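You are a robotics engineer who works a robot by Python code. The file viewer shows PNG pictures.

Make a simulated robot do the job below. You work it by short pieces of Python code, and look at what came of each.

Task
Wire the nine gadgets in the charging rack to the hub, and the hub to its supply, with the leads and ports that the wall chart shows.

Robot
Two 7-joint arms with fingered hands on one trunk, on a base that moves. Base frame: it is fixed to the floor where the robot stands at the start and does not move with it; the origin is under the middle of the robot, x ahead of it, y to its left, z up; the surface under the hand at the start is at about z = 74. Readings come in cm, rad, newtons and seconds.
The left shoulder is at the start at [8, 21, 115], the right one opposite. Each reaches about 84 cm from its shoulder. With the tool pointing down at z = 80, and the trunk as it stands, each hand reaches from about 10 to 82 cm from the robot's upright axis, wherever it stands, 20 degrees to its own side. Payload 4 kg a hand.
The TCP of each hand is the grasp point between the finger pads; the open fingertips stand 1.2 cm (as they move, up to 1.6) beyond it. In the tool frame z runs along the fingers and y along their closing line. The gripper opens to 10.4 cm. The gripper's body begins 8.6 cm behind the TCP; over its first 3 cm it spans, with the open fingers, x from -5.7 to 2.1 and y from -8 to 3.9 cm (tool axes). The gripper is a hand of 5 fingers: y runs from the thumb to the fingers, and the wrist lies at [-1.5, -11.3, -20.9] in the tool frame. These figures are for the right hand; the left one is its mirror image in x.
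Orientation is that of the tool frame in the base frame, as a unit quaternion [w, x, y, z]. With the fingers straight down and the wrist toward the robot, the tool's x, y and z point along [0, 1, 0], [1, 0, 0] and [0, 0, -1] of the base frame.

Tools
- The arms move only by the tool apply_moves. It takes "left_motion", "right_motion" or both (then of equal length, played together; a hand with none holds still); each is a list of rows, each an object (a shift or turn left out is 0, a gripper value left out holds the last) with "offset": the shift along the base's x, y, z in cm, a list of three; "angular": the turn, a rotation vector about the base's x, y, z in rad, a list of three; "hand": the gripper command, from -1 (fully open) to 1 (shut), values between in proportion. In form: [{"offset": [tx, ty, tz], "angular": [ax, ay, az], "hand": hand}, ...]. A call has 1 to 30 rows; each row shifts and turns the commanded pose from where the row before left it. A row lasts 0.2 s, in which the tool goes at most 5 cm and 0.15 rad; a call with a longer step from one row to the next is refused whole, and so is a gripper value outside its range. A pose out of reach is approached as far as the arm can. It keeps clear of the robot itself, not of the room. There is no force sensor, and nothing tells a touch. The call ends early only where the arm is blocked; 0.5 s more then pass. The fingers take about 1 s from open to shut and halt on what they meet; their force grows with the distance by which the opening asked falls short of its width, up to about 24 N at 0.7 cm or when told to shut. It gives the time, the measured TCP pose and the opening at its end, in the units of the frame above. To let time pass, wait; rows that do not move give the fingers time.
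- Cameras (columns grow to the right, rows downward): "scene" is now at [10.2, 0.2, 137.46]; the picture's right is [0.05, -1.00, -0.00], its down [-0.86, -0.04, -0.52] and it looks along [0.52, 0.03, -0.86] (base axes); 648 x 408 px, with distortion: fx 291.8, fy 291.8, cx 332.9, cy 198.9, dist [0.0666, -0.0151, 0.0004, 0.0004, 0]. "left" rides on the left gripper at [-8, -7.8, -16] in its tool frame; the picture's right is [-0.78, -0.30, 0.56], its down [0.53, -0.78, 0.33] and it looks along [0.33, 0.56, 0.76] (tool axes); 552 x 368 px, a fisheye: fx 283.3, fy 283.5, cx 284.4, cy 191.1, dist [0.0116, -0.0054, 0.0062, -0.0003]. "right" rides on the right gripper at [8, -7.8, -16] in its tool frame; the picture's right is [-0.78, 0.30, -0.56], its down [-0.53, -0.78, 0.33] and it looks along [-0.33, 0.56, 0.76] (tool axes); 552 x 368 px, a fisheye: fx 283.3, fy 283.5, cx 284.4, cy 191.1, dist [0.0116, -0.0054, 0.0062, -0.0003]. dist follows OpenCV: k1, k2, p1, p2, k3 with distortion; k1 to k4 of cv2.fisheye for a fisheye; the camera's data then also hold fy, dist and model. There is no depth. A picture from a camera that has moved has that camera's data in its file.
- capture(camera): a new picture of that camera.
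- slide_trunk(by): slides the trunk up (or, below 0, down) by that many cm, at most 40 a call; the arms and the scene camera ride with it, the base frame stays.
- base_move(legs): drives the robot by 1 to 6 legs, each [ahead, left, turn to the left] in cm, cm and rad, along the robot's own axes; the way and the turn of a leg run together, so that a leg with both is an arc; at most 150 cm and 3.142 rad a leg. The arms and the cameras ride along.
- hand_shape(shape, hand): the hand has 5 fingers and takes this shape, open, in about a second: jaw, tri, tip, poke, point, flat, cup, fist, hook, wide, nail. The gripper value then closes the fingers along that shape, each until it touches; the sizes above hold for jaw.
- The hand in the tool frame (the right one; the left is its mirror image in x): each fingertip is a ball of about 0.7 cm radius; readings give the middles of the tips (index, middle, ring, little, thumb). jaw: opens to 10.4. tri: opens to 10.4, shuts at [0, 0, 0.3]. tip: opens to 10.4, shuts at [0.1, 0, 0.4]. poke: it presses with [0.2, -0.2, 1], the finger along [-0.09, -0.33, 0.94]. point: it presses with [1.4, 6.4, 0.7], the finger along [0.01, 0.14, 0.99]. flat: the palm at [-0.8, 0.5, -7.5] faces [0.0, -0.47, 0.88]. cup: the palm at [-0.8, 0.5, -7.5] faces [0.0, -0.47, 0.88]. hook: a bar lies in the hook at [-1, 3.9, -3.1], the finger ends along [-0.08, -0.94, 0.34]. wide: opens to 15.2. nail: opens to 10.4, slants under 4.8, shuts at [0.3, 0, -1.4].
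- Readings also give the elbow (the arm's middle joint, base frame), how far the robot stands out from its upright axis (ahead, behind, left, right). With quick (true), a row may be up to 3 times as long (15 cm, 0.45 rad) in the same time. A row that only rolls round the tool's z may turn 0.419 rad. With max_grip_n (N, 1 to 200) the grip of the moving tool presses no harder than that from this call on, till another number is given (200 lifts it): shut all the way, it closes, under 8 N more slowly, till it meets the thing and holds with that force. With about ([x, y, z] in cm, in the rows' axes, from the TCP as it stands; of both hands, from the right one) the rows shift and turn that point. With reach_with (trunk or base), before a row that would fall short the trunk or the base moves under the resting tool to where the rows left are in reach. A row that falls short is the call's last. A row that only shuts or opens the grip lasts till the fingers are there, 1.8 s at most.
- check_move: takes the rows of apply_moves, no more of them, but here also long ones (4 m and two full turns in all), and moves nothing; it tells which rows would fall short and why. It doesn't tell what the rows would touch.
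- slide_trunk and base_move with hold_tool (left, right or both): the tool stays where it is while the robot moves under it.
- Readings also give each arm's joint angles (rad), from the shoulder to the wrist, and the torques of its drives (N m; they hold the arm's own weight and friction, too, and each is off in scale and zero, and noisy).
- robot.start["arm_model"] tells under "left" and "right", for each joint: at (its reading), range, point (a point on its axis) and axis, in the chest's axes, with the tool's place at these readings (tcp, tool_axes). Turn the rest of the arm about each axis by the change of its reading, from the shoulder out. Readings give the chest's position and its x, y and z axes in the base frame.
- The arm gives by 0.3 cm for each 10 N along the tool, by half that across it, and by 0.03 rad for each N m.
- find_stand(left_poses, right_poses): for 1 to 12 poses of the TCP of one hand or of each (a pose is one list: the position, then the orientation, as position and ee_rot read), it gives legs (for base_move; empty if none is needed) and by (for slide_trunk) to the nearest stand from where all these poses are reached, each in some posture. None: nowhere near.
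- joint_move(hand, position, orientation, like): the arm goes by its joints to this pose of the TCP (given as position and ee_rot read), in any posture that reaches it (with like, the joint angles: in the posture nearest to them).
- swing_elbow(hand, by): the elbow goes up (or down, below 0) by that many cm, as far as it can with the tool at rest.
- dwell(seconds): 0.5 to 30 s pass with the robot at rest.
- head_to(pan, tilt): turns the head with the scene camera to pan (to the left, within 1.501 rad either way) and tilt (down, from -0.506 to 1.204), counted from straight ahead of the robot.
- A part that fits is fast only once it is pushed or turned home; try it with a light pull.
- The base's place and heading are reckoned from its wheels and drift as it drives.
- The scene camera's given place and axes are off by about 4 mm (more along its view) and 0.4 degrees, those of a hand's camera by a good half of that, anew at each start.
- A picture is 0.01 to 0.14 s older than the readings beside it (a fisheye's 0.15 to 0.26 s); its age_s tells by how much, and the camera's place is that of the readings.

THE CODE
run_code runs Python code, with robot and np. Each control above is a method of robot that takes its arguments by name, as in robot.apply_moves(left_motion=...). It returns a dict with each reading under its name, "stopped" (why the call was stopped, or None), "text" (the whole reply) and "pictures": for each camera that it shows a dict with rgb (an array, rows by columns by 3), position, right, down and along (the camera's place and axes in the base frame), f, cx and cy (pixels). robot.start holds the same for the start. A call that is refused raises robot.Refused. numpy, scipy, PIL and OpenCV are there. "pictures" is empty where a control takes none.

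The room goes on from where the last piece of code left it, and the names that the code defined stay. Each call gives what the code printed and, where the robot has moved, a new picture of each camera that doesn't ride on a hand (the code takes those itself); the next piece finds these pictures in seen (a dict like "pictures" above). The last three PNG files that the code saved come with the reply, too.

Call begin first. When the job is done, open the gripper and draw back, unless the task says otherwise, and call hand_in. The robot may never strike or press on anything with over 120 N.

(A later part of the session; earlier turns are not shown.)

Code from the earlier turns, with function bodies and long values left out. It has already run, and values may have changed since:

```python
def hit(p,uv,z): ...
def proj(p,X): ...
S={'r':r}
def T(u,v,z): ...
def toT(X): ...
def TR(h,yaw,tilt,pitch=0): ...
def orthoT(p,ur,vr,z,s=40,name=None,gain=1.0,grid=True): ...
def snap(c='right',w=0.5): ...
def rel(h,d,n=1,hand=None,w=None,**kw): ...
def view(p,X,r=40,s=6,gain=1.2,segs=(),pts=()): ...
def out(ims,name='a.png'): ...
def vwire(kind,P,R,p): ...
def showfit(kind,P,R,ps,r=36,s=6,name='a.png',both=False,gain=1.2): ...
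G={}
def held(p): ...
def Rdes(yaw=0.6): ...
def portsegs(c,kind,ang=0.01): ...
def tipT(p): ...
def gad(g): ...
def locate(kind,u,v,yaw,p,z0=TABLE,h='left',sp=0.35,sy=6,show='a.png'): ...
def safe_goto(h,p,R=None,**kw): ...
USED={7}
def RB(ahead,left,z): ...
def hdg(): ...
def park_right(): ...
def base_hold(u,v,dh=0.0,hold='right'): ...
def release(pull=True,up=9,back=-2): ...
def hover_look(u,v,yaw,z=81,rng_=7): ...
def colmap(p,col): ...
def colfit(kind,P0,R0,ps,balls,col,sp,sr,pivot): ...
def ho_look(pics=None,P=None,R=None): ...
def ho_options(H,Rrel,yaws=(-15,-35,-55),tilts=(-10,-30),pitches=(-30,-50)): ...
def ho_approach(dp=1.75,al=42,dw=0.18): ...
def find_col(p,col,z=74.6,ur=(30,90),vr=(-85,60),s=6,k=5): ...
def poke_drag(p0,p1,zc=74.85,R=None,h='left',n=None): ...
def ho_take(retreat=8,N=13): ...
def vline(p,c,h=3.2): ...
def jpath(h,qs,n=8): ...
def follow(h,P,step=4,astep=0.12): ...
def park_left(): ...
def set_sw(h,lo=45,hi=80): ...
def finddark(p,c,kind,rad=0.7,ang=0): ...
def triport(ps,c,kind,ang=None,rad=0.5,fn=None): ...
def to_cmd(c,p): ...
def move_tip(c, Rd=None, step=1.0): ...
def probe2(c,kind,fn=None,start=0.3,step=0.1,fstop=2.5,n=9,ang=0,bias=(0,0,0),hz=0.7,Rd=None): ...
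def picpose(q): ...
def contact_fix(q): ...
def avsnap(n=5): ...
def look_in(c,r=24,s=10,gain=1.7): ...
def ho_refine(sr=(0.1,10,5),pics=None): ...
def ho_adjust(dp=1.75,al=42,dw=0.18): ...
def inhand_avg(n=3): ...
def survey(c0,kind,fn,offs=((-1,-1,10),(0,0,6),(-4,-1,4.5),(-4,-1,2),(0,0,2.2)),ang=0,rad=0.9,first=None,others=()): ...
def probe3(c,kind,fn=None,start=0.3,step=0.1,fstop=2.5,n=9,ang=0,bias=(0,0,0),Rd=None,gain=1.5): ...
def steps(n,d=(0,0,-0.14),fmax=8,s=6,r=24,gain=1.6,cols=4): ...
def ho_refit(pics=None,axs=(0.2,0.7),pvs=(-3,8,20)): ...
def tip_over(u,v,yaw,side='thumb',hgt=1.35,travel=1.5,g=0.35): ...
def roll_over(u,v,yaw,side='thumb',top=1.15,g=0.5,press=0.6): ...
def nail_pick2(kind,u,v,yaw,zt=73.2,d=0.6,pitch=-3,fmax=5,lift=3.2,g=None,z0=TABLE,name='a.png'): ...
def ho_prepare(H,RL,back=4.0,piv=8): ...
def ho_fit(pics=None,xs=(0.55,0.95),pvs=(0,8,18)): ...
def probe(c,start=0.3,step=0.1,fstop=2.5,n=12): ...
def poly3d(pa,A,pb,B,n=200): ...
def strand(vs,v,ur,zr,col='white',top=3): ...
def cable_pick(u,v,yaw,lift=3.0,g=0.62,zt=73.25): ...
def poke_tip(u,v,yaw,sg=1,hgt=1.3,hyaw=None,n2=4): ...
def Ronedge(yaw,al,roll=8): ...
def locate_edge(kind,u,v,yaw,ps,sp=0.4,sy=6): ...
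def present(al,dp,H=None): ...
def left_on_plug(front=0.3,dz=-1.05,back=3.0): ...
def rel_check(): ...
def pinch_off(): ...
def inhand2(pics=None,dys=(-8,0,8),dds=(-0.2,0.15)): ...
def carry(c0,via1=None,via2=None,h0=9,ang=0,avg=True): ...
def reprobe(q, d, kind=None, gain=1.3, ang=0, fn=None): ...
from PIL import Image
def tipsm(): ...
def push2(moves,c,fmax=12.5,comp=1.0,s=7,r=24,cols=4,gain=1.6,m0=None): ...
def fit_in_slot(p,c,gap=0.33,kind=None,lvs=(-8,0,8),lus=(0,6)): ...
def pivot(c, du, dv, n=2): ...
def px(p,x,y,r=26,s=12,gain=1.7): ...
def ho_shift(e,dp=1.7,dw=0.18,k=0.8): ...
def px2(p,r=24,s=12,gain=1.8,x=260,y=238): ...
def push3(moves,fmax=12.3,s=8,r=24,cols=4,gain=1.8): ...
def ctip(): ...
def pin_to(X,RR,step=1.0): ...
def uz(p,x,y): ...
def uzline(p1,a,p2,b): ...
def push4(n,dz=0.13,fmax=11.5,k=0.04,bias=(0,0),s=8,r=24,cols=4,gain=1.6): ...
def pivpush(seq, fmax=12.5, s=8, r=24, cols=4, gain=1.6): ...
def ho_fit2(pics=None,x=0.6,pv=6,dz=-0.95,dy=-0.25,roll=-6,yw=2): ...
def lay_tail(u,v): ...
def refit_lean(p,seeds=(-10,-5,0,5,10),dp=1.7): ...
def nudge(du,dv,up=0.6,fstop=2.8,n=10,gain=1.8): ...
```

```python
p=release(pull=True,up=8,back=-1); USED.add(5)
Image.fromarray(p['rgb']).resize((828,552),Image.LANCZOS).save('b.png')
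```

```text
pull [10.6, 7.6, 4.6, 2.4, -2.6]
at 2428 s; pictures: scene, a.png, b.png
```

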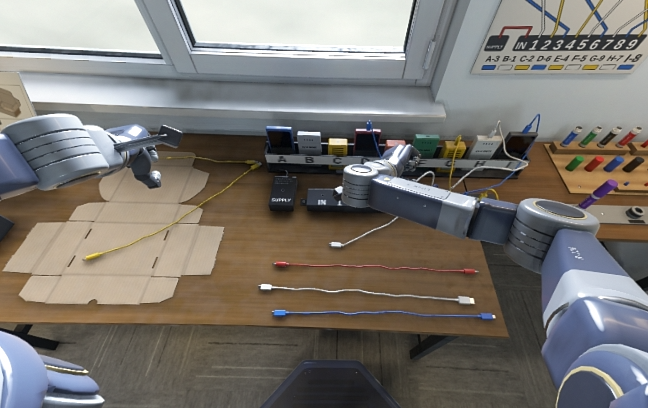

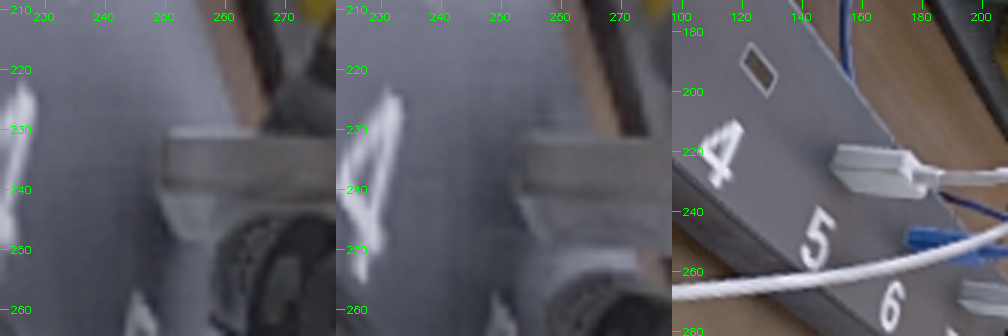

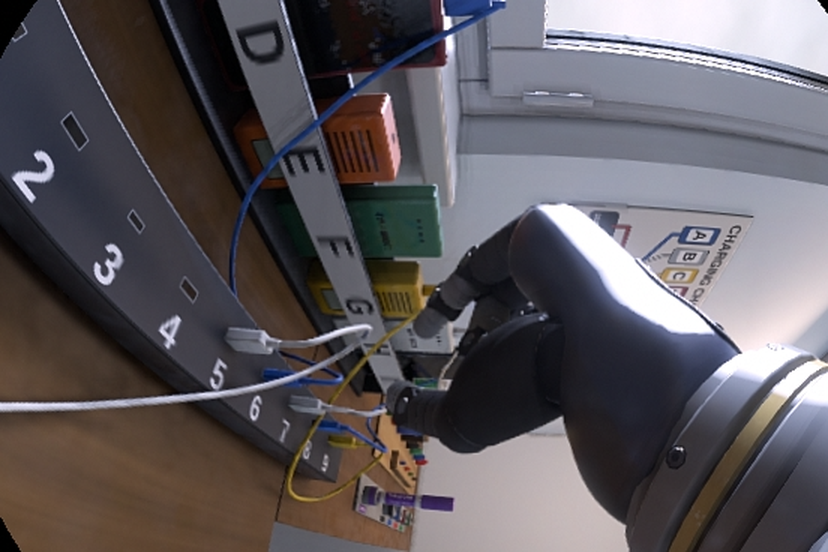

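```python
rel('right',(-5,3,12),5); park_right(); set_sw('right')
ps=snap('scene'); orthoT(ps,(42,62),(-45,-15),74.6,24,'c.png',gain=1.1)
G['kind']='C'; p=hover_look(50.3,-27.3,-5); set_sw('left'); p=snap('left'); out([view(p,T(50,-28.5,74.5),40,8,1.1)])
```

```text
right tcp [ 52.59 -58.27 105.86] q [ 1.49  1.08 -1.23  1.99  1.21 -1.13  0.23] elb [ 13.08 -75.85 107.98] sw 56 open 2.45
goto err left [ 0.19 -0.22  0.44]
left tcp [ 51.45 -24.59  81.08] q [ 0.4   1.23 -2.11  1.67  0.34 -1.11  1.75] elb [ 38.1    5.28 114.03] sw 96 open 2.62
left tcp [ 51.66 -24.39  81.03] q [ 0.58  0.85 -1.83  1.67  0.14 -1.21  1.31] elb [ 30.49   6.68 103.7 ] sw 64 open 2.62
at 2439 s; pictures: scene, c.png, b.png, a.png
```

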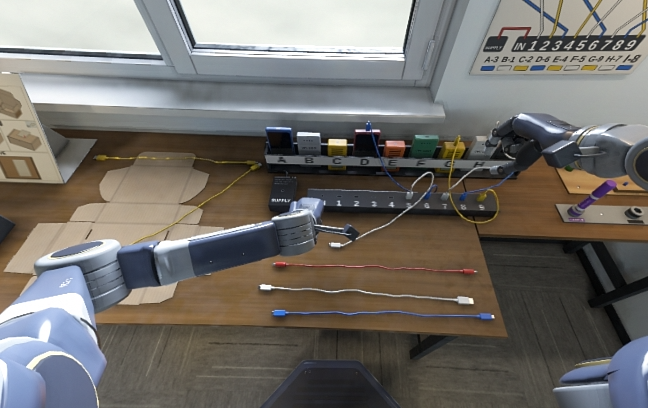

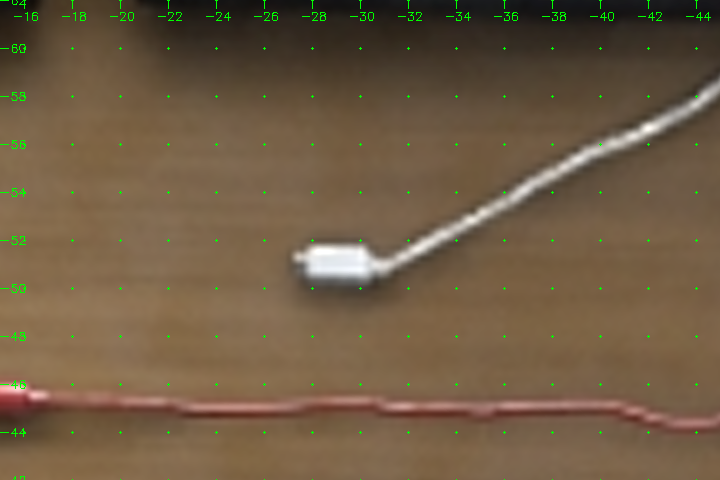

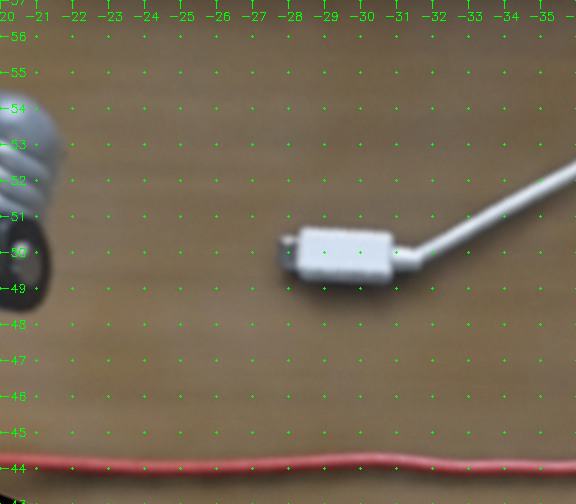

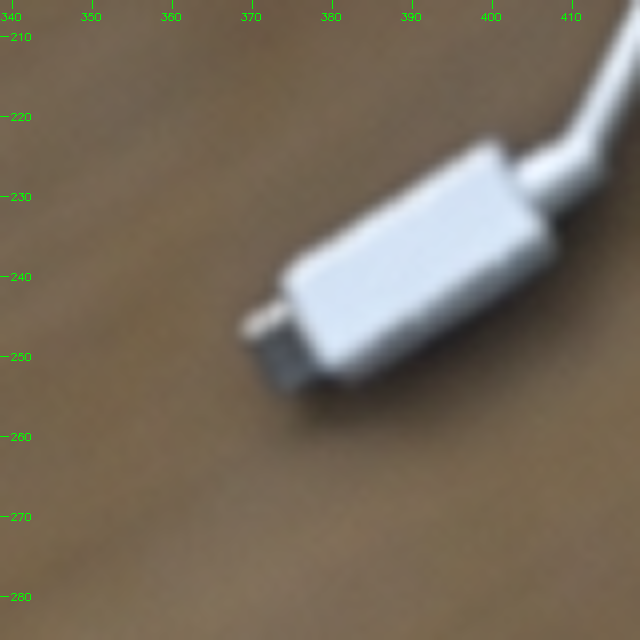

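```python
L=locate('C',50.0,-28.3,-3,p,show='b.png'); nail_pick2('C',*L)
```

```text
plug at [ 50.1  -28.32  74.47] yaw -2.4 score 33.7
plug at [ 50.12 -28.25  74.48] yaw -2.5 score 21.7
corr [0.01 0.07] touch: lag -0.07 0.20 [-2.01  1.02  5.51] [74.85 74.87]
grip 0.95
lifted, opening 0.8
at 2448 s; pictures: scene, b.png, a.png
```

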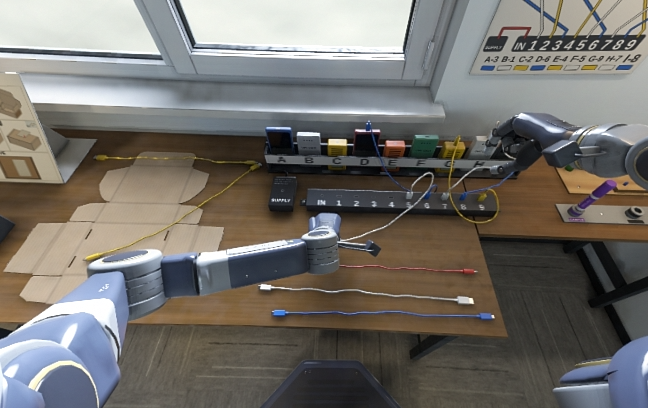

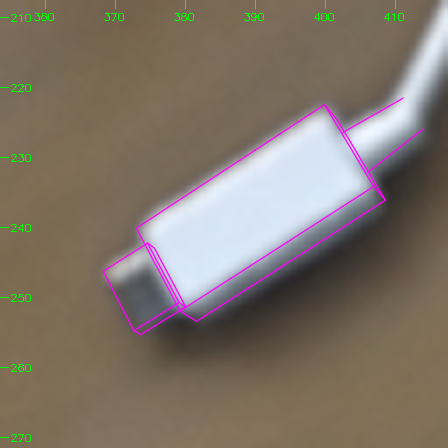

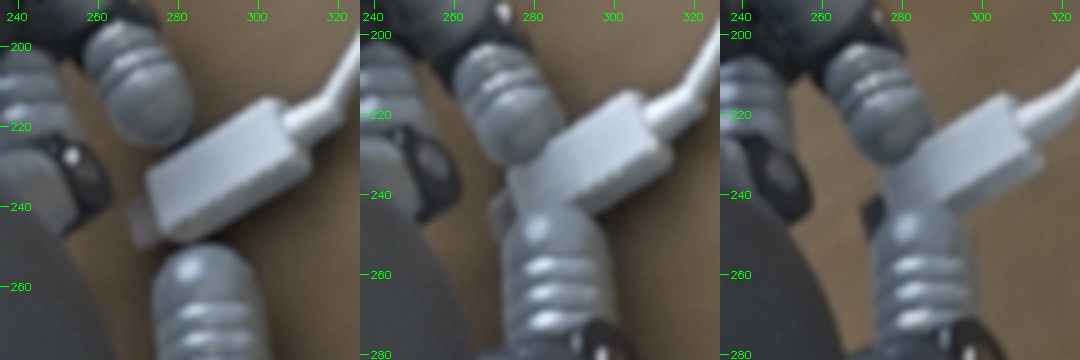

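```python
rel('left',(1,0,6),4)
ho_prepare(RB(51,3,88),TR('left',hdg()-18,-10,-35))
```

```text
left tcp [ 55.3  -25.22  87.89] q [ 0.97  0.78 -2.07  1.76 -0.65 -0.72  1.7 ] elb [ 23.56  11.06 102.38] sw 62 open 0.8
right tcp [ 56.67 -29.66  90.47] q [ 0.49  0.99 -1.24  1.17  1.4  -1.32  1.34] elb [ 34.01 -62.62 106.13] sw 56 open 2.67
score 21.5 in left tool [ 0.81 -0.19 -1.35] rot [-8.62 16.67  3.71] ax -0.32 open 0.8
a [0.17 0.98 0.09]
right {'lit': [55, -35, 86], 'litk': [56, -39, 88], 'idxk': [62, -35, 90], 'thb': [58, -32, 96], 'wrist': [55, -45, 106], 'cam': [62, -37, 108]}
at 2457 s; pictures: scene, a.png
```

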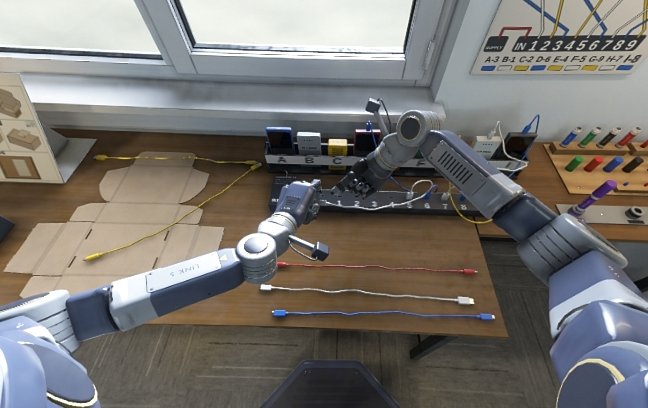

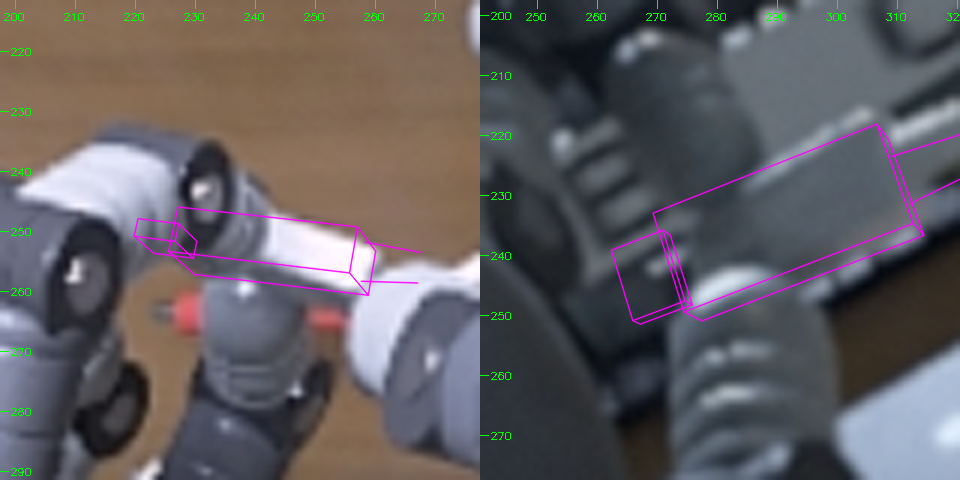

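```python
res=[ho_fit2(S['pics'],x=x,dz=-0.92,pv=pv,dy=-0.25) for x in (0.5,0.7) for pv in (2,6)]
res.sort(key=lambda t:-t[0]); _,P,R,S['ax']=res[0]; S['ho']=(P,R); showfit('C',P,R,list(S['pics']),r=36,s=8,gain=1.2)
```

```text
score 21.6 in left tool [ 0.61 -0.3  -0.81] rot [-7.84  1.69  2.75] ax -0.26
score 21.7 in left tool [ 0.61 -0.31 -0.88] rot [-8.33  4.43  2.11] ax -0.25
score 21.4 in left tool [ 0.67 -0.29 -0.81] rot [-7.92  1.84  2.89] ax -0.32
score 21.9 in left tool [ 0.68 -0.3  -0.88] rot [-8.29  4.32  2.22] ax -0.30
at 2457 s; pictures: a.png
```

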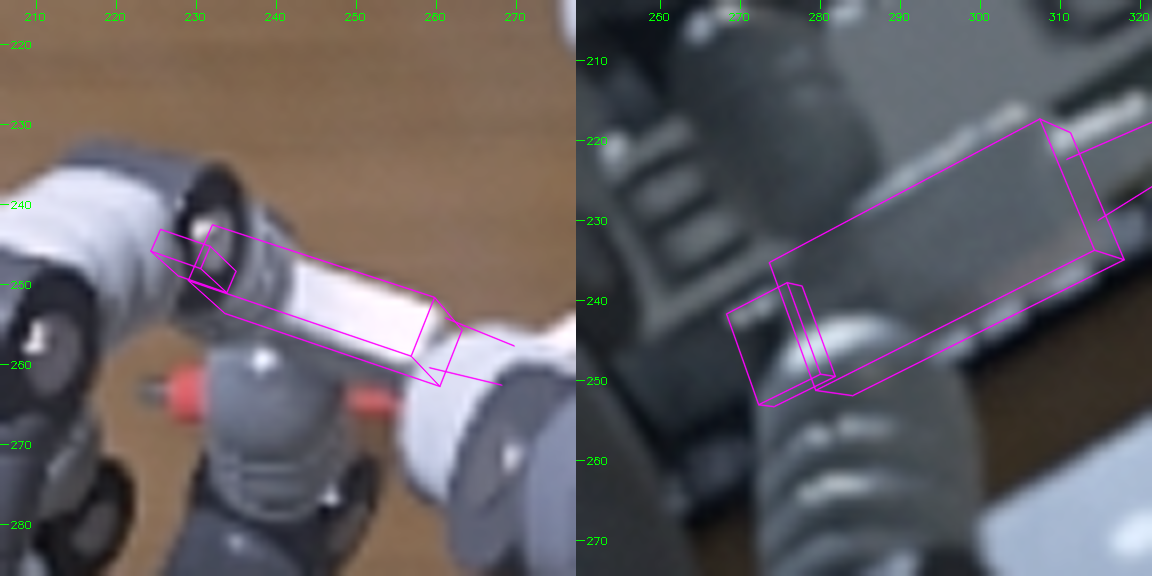

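```python
ho_approach(dp=1.8,al=42,dw=0.14); e=ho_refine()
```

```text
left opening 0.8
score 25.8 ax -0.26 PIN in plug frame [-1.75 -0.27 -0.17] axis vs natural [ 1.    0.01 -0.06]
at 2460 s; pictures: scene, b.png, a.png
```

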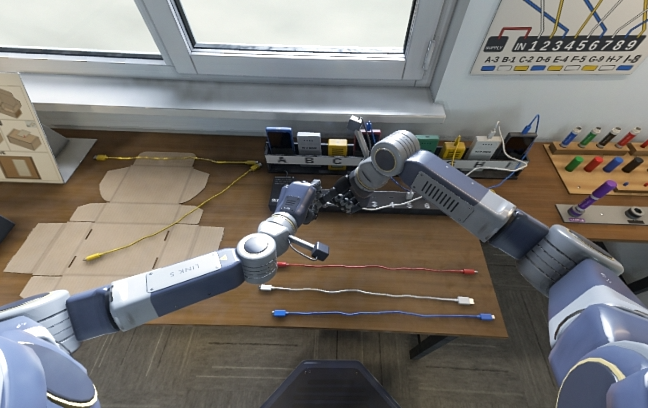

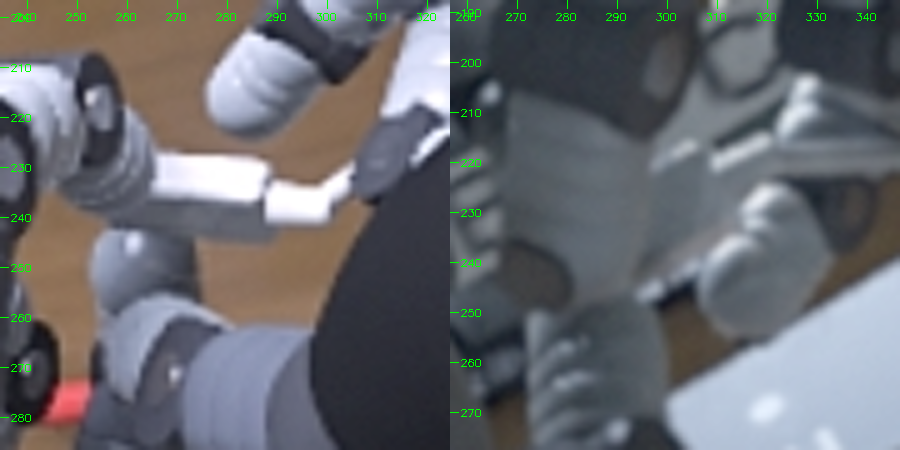

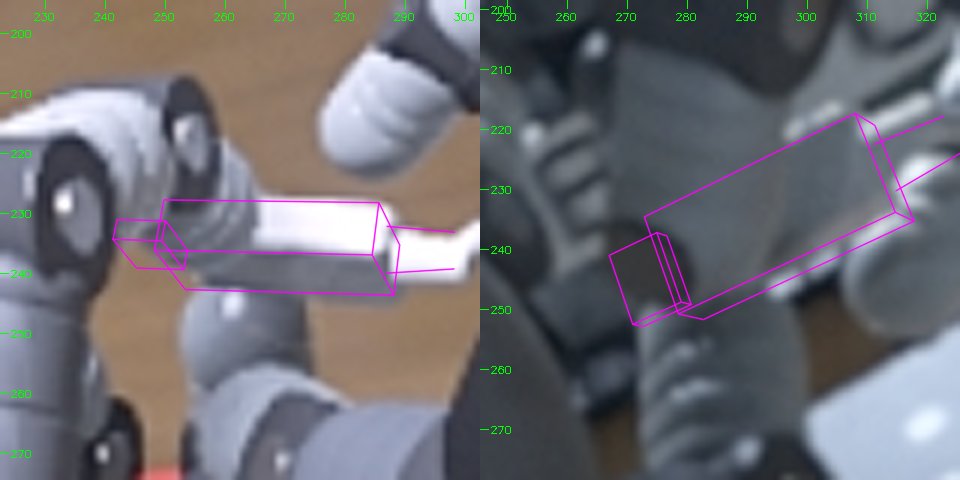

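```python
ho_shift(e,dp=1.7,dw=0.1); e=ho_refine()
```

```text
score 21.2 ax -0.26 PIN in plug frame [-1.54  0.19 -0.02] axis vs natural [ 1.   -0.08 -0.03]
at 2461 s; pictures: scene, a.png
```

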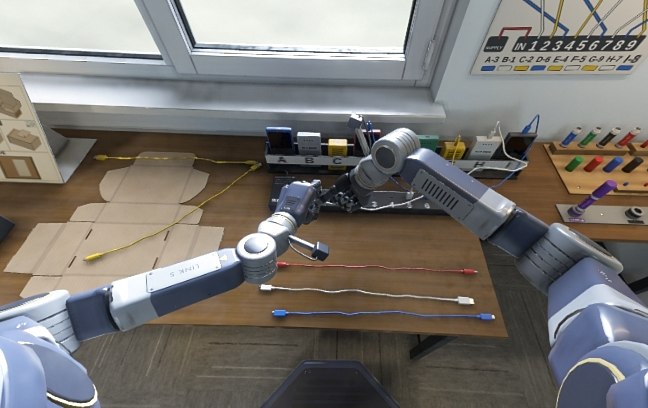

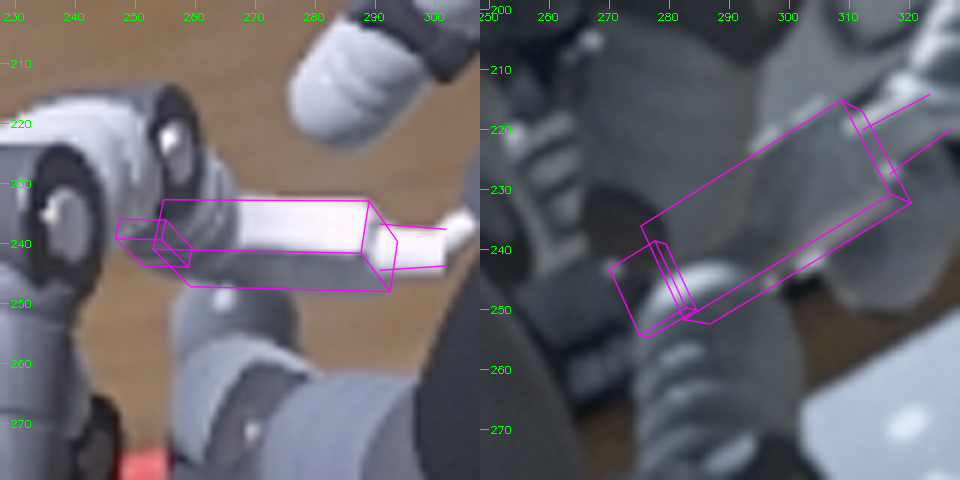

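```python
ho_shift(e,dp=1.72,dw=0.1,k=0.7); ho_take(N=9); inhand2()
```

```text
right grip 0.47 [0.25, 0.65, 0.39] [0.02, -1.08, 0.18]
open 0.47 score 39.4 ax -0.20 pinch [0.12 0.19 0.41] rot vs natural [ 0.23 -2.09 -2.26]
open 0.47 score 39.9 ax -0.21 pinch [0.11 0.2  0.42] rot vs natural [ 0.56 -1.92 -2.17]
PIN in plug frame [-1.69  0.1  -0.15]
at 2469 s; pictures: scene, a.png
```

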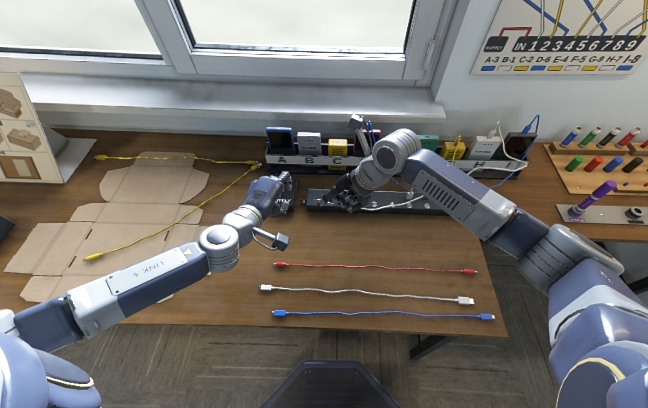

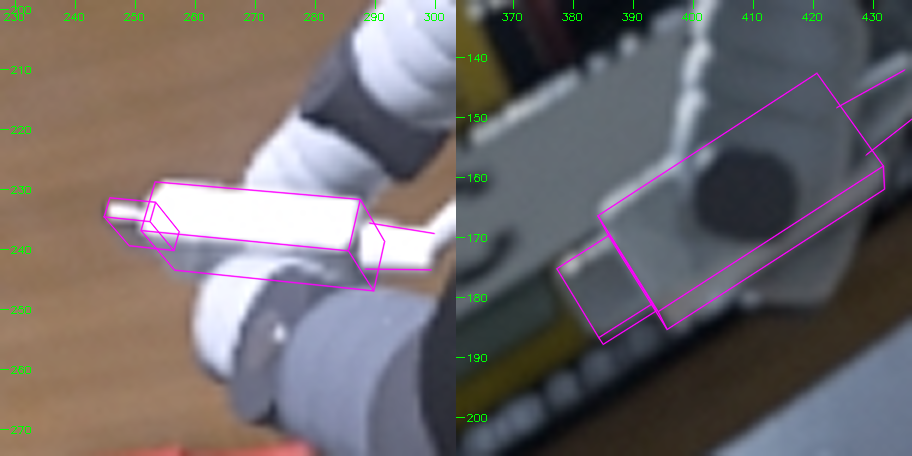

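```python
inhand_avg(); park_left(); cF=gad('F'); print(cF)
safe_goto('right',T(59,-42,98),step=2); base_hold(10,-24,0.0,hold='right'); set_sw('right')
p=carry(cF,via1=(62,-49,100),via2=(67,-54,102),avg=False); P,R=held(p)
qq,sc=finddark(p,cF,'C',1.5); print(qq-cF,sc); out([view(p,T(*cF),40,7,1.5,segs=[(portsegs(qq,'C',0),(0,255,0))]),view(p,P,40,7,1.5,segs=[(vwire('C',P,R,p),(255,0,255))])])
```

```text
depths [20.83 20.89 20.79 20.77]
[ 77.91 -55.44  88.29]
base (array([ 10.13, -23.72]), np.float64(-0.0008623279155293706))
right tcp [ 58.81 -41.95  97.89] q [ 0.99  1.06 -1.22  1.55  1.39 -1.56  1.41] elb [ 30.93 -67.67 107.8 ] sw 56 open 0.47
right tcp [ 66.96 -53.66 101.95] q [ 0.73  1.24 -1.42  1.66  0.31 -1.71  0.61] elb [ 38.28 -65.17 113.72] sw 70 open 0.47
[-0.12  0.42  0.  ] 45.45857238769531
at 2491 s; pictures: scene, b.png, a.png
```

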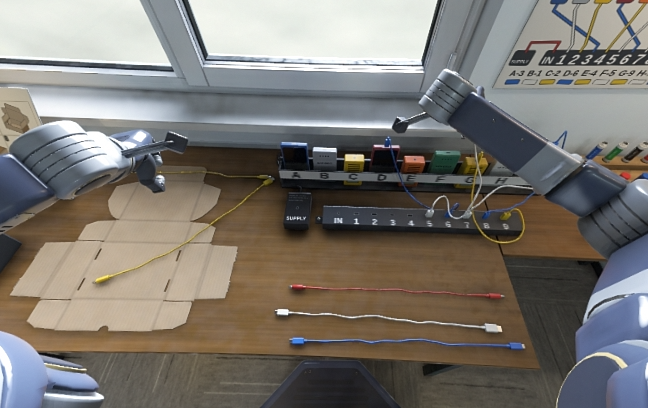

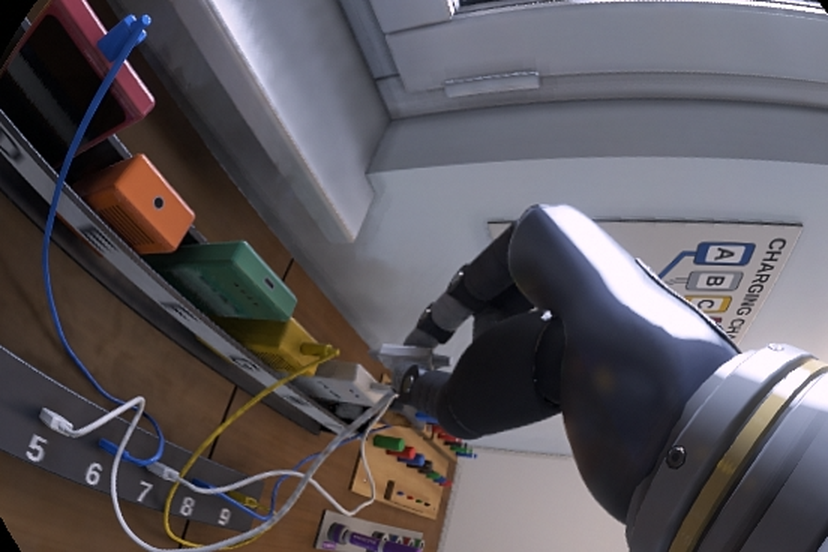

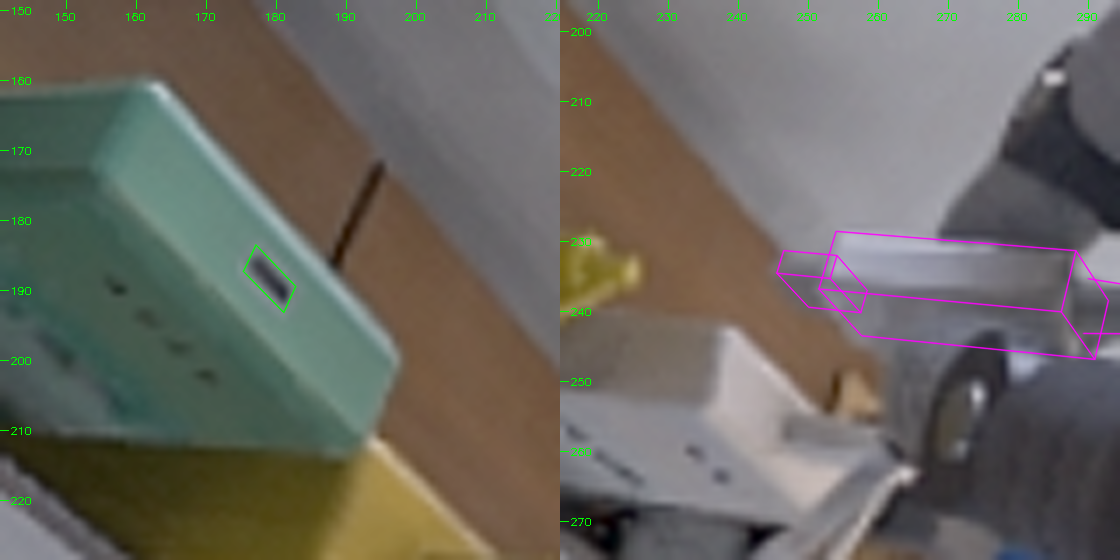

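```python
c=survey(cF+[-0.1,0.3,0],'C',finddark,first=p,rad=0.6,offs=((-1,-1,8),(0,0,5),(-3,-1,3),(0,0,2.2)))
Image.open('a.png').save('b.png')
q=probe3(c,'C',fn=finddark,Rd=Rdes(0),gain=1.5)
```

```text
tri [ 77.76 -55.02  88.41] d [-0.05  0.12  0.12] res [0.079, 0.079, 0.126, 0.071, 0.041] sc [45, 53, 50, 55, 44]
autofit shift [0.03 0.   0.01] rot [0.15 0.64 0.05] ax -0.00 score 14.5
tilt [-0.01  0.01 -1.  ] yaw -0.2731897127153209
pic-CMD sd [0.03 0.05 0.06] local [0.04 0.14 0.  ] 47 tilt [ 0.01 -0.   -1.  ]
[[ 0.2   0.1   0.   -0.1  -0.2  -0.3  -0.4  -0.5  -0.6 ]
 [-0.09 -0.1  -0.32  0.01 -0.43 -0.25  0.08  0.54  2.57]]
at 2516 s; pictures: scene, b.png, a.png
```

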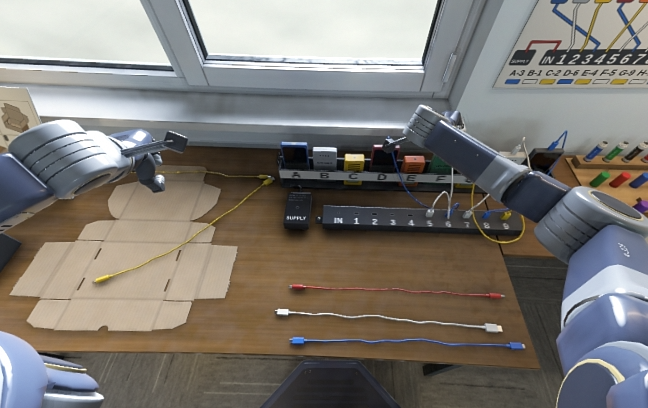

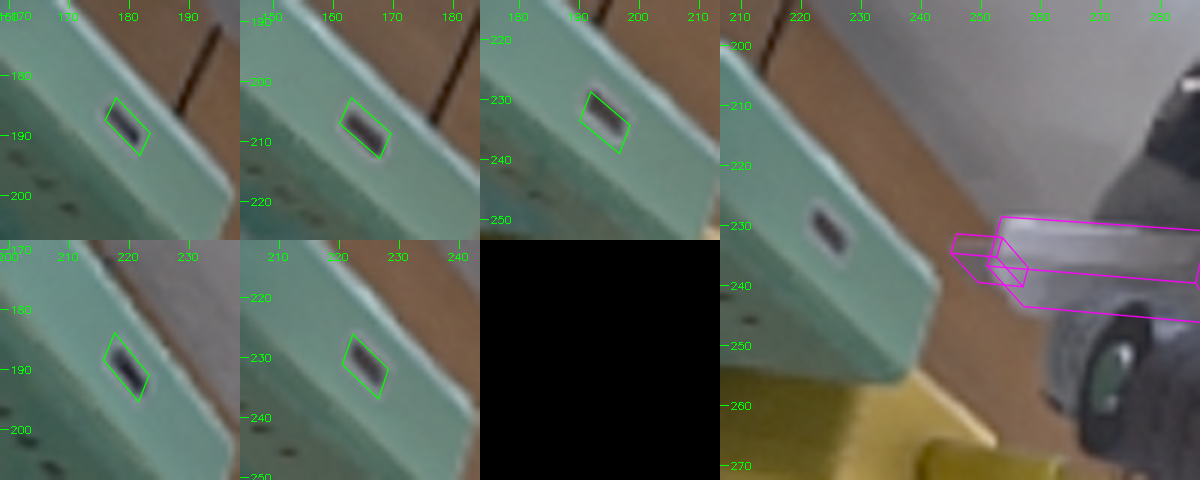

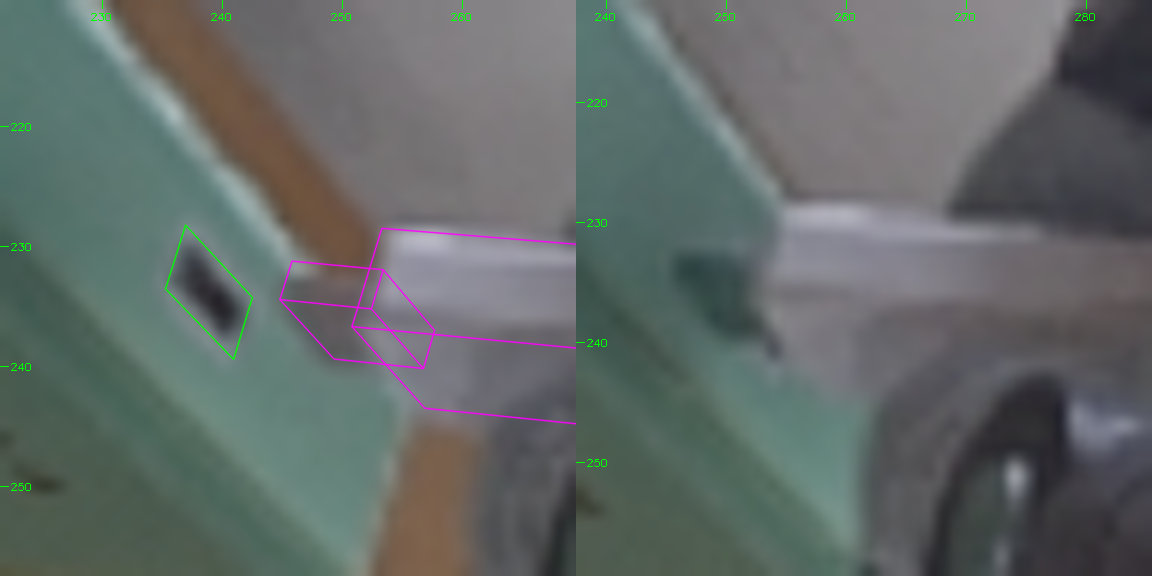

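```python
def offpx(tip,slot,p=None):
    p=p or S['last']; z=tipT(p)[2]; d=toT(hit(p,slot,z)[0]-hit(p,tip,z)[0]); print('slot-tip',d); return d
print(proj(S['pre'],T(*tipT(S['pre']))),proj(S['pre'],T(*q)))
d=offpx((248.4,236),(252.5,237.5))
nudge(d[0],d[1],up=0.7,gain=1.5)
```

```text
[[247.6 235.4]] [[238.99 233.94]]
slot-tip [ 0.19 -0.66  0.  ]
[[ 0.45  0.35  0.25  0.15  0.05 -0.05]
 [ 0.31 -0.11  0.65  1.4   2.58  3.82]] [ 0.45 -0.57  3.82]
at 2525 s; pictures: scene, a.png
```

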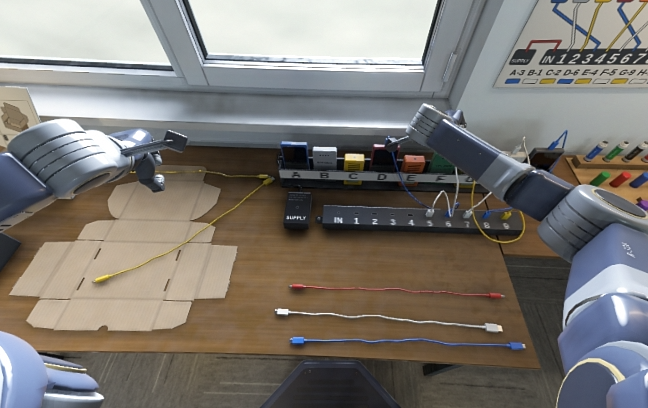

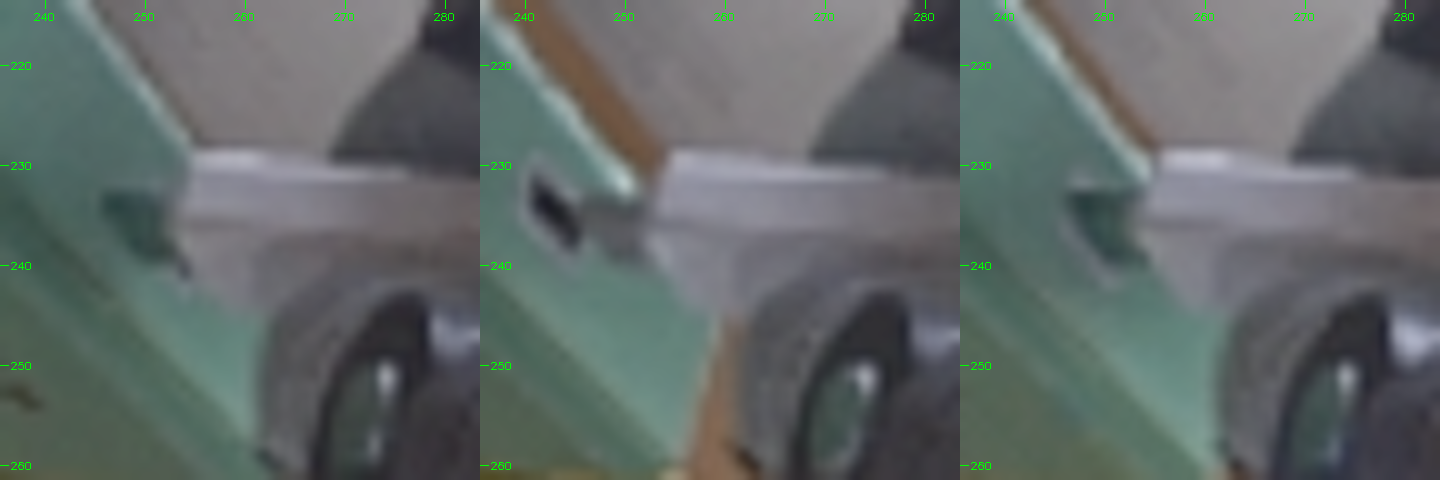

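```python
nudge(0.0,-0.11,up=0.65,gain=1.5)
```

```text
[[ 0.4   0.3   0.2   0.1   0.   -0.1 ]
 [-0.16  0.69  0.96  1.49  2.79  3.04]] [ 0.38 -0.62  3.04]
at 2533 s; pictures: scene, a.png
```

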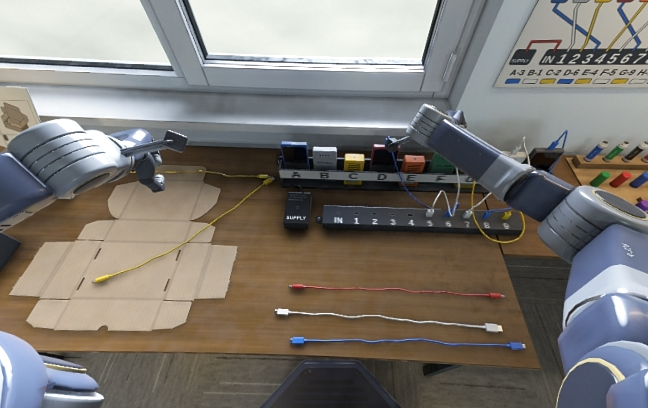

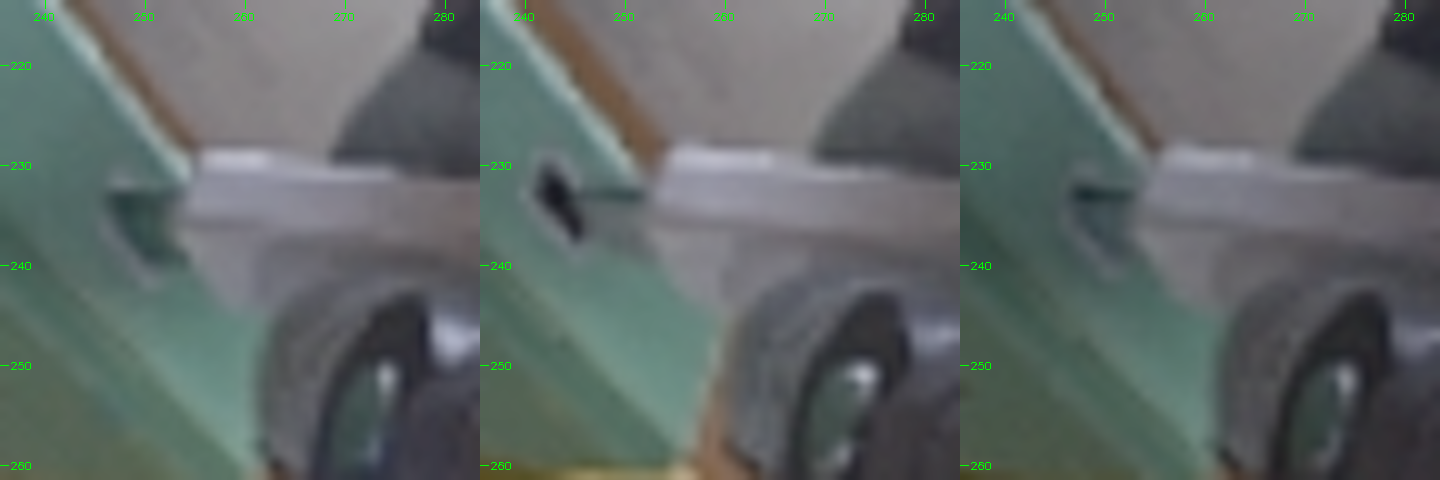

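```python
pivpush([(-0.8,0.3,0.13)]*5,fmax=9.5,gain=1.5)
```

```text
[[ 0.7  1.1  1.1  1.3  1.1]
 [-0.8 -1.2 -1.4 -1.1 -1.4]
 [ 4.5  5.3  6.5  6.4  7.6]] thumb [-0.3, -1.01, 0.21] idx [0.04, 0.69, 0.37]
at 2538 s; pictures: scene, a.png
```

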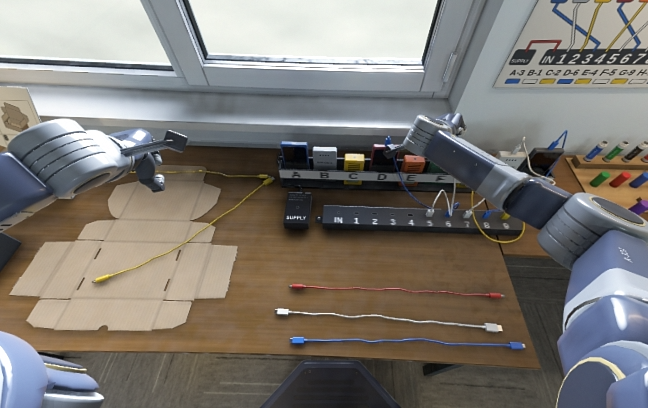

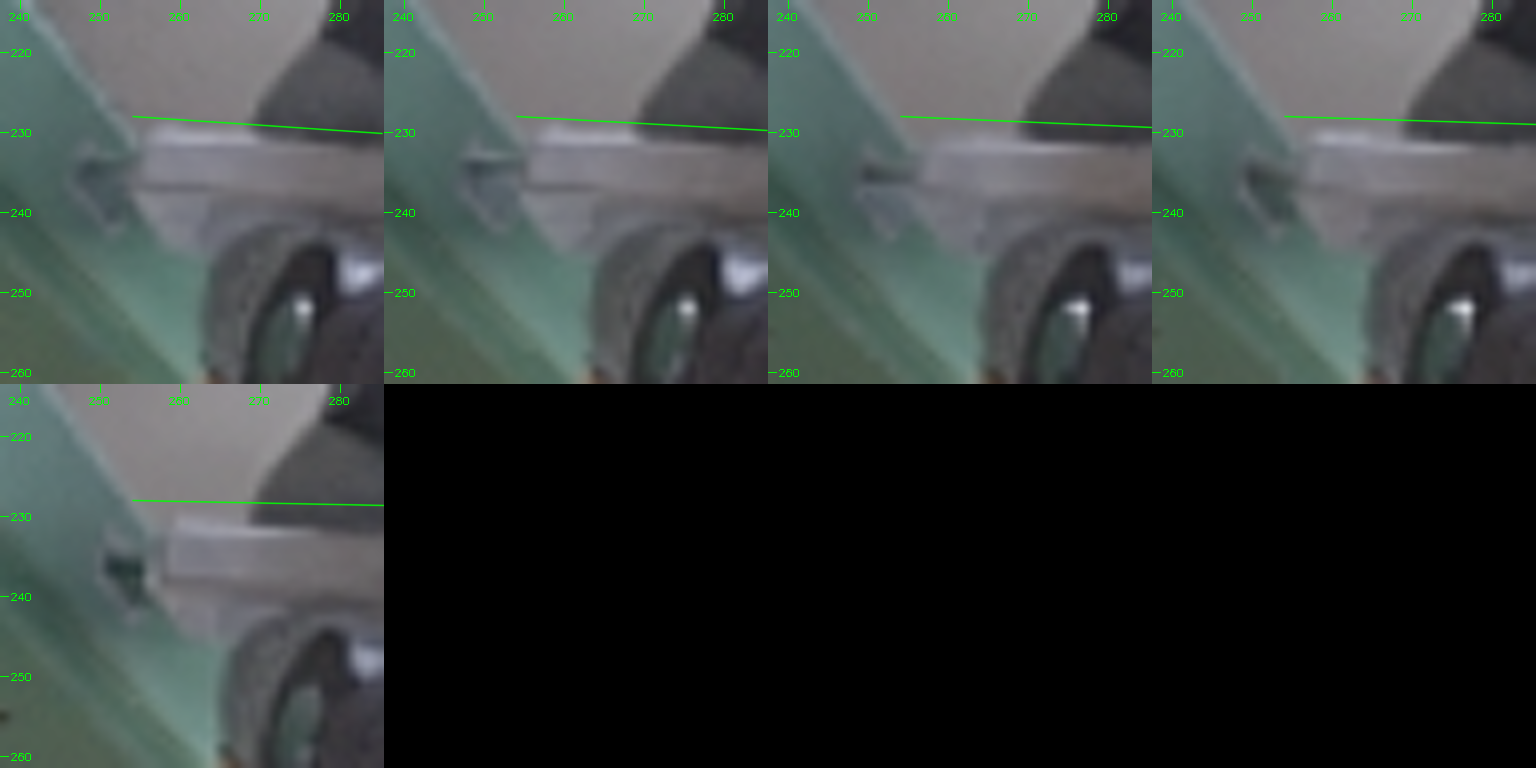

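```python
out([px(S['pre'],268,238,28,12,1.8),px(S['last'],268,238,28,12,1.8)])
```

```text
at 2538 s; pictures: a.png
```

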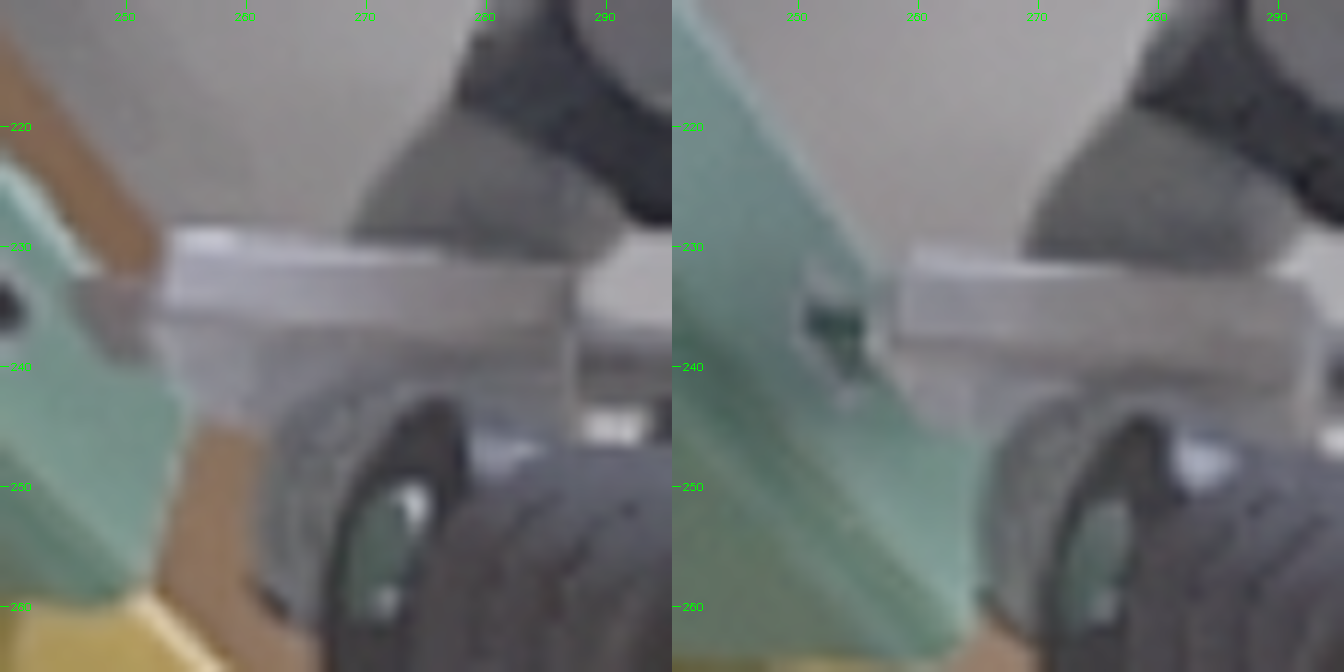

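```python
pivpush([(-0.5,1.5,0.04)]*4,fmax=10,gain=1.6)
```

```text
[[ 2.   2.   1.3  2.1]
 [-1.7 -2.2 -1.1 -0.3]
 [ 7.1  6.9  8.3  7.4]] thumb [-0.38, -0.95, 0.23] idx [0.04, 0.69, 0.37]
at 2542 s; pictures: scene, a.png
```

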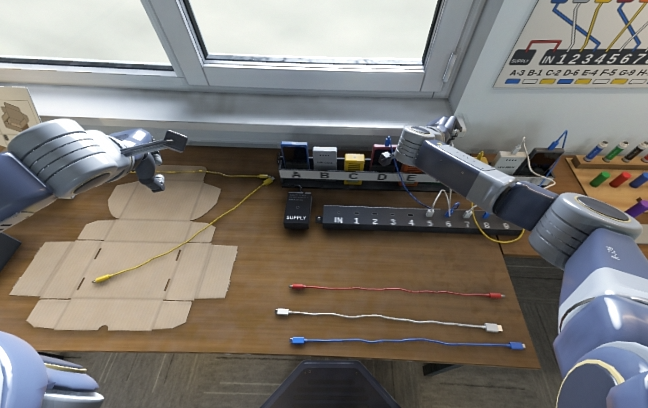

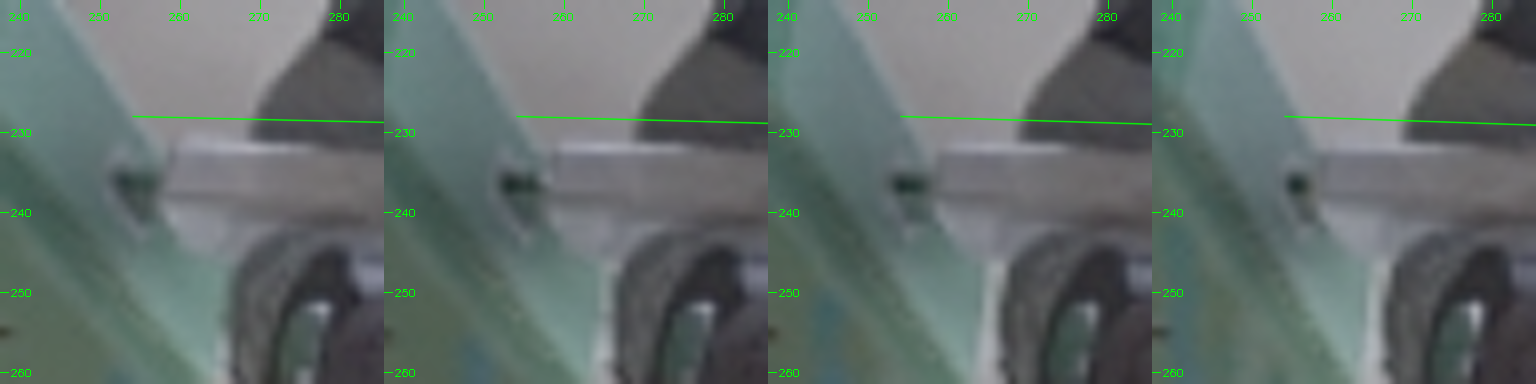

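```python
pivpush([(-0.4,0.4,0.12)]*6,fmax=12.3,gain=1.6)
```

```text
[[ 1.9  1.8  2.6  1.9  2.9  3.6]
 [-0.   0.  -0.8 -0.3  0.4 -0. ]
 [ 8.9  9.6  9.9 10.5 10.7  9.5]] thumb [-0.35, -0.78, 0.24] idx [0.11, 0.78, 0.49]
at 2548 s; pictures: scene, a.png
```

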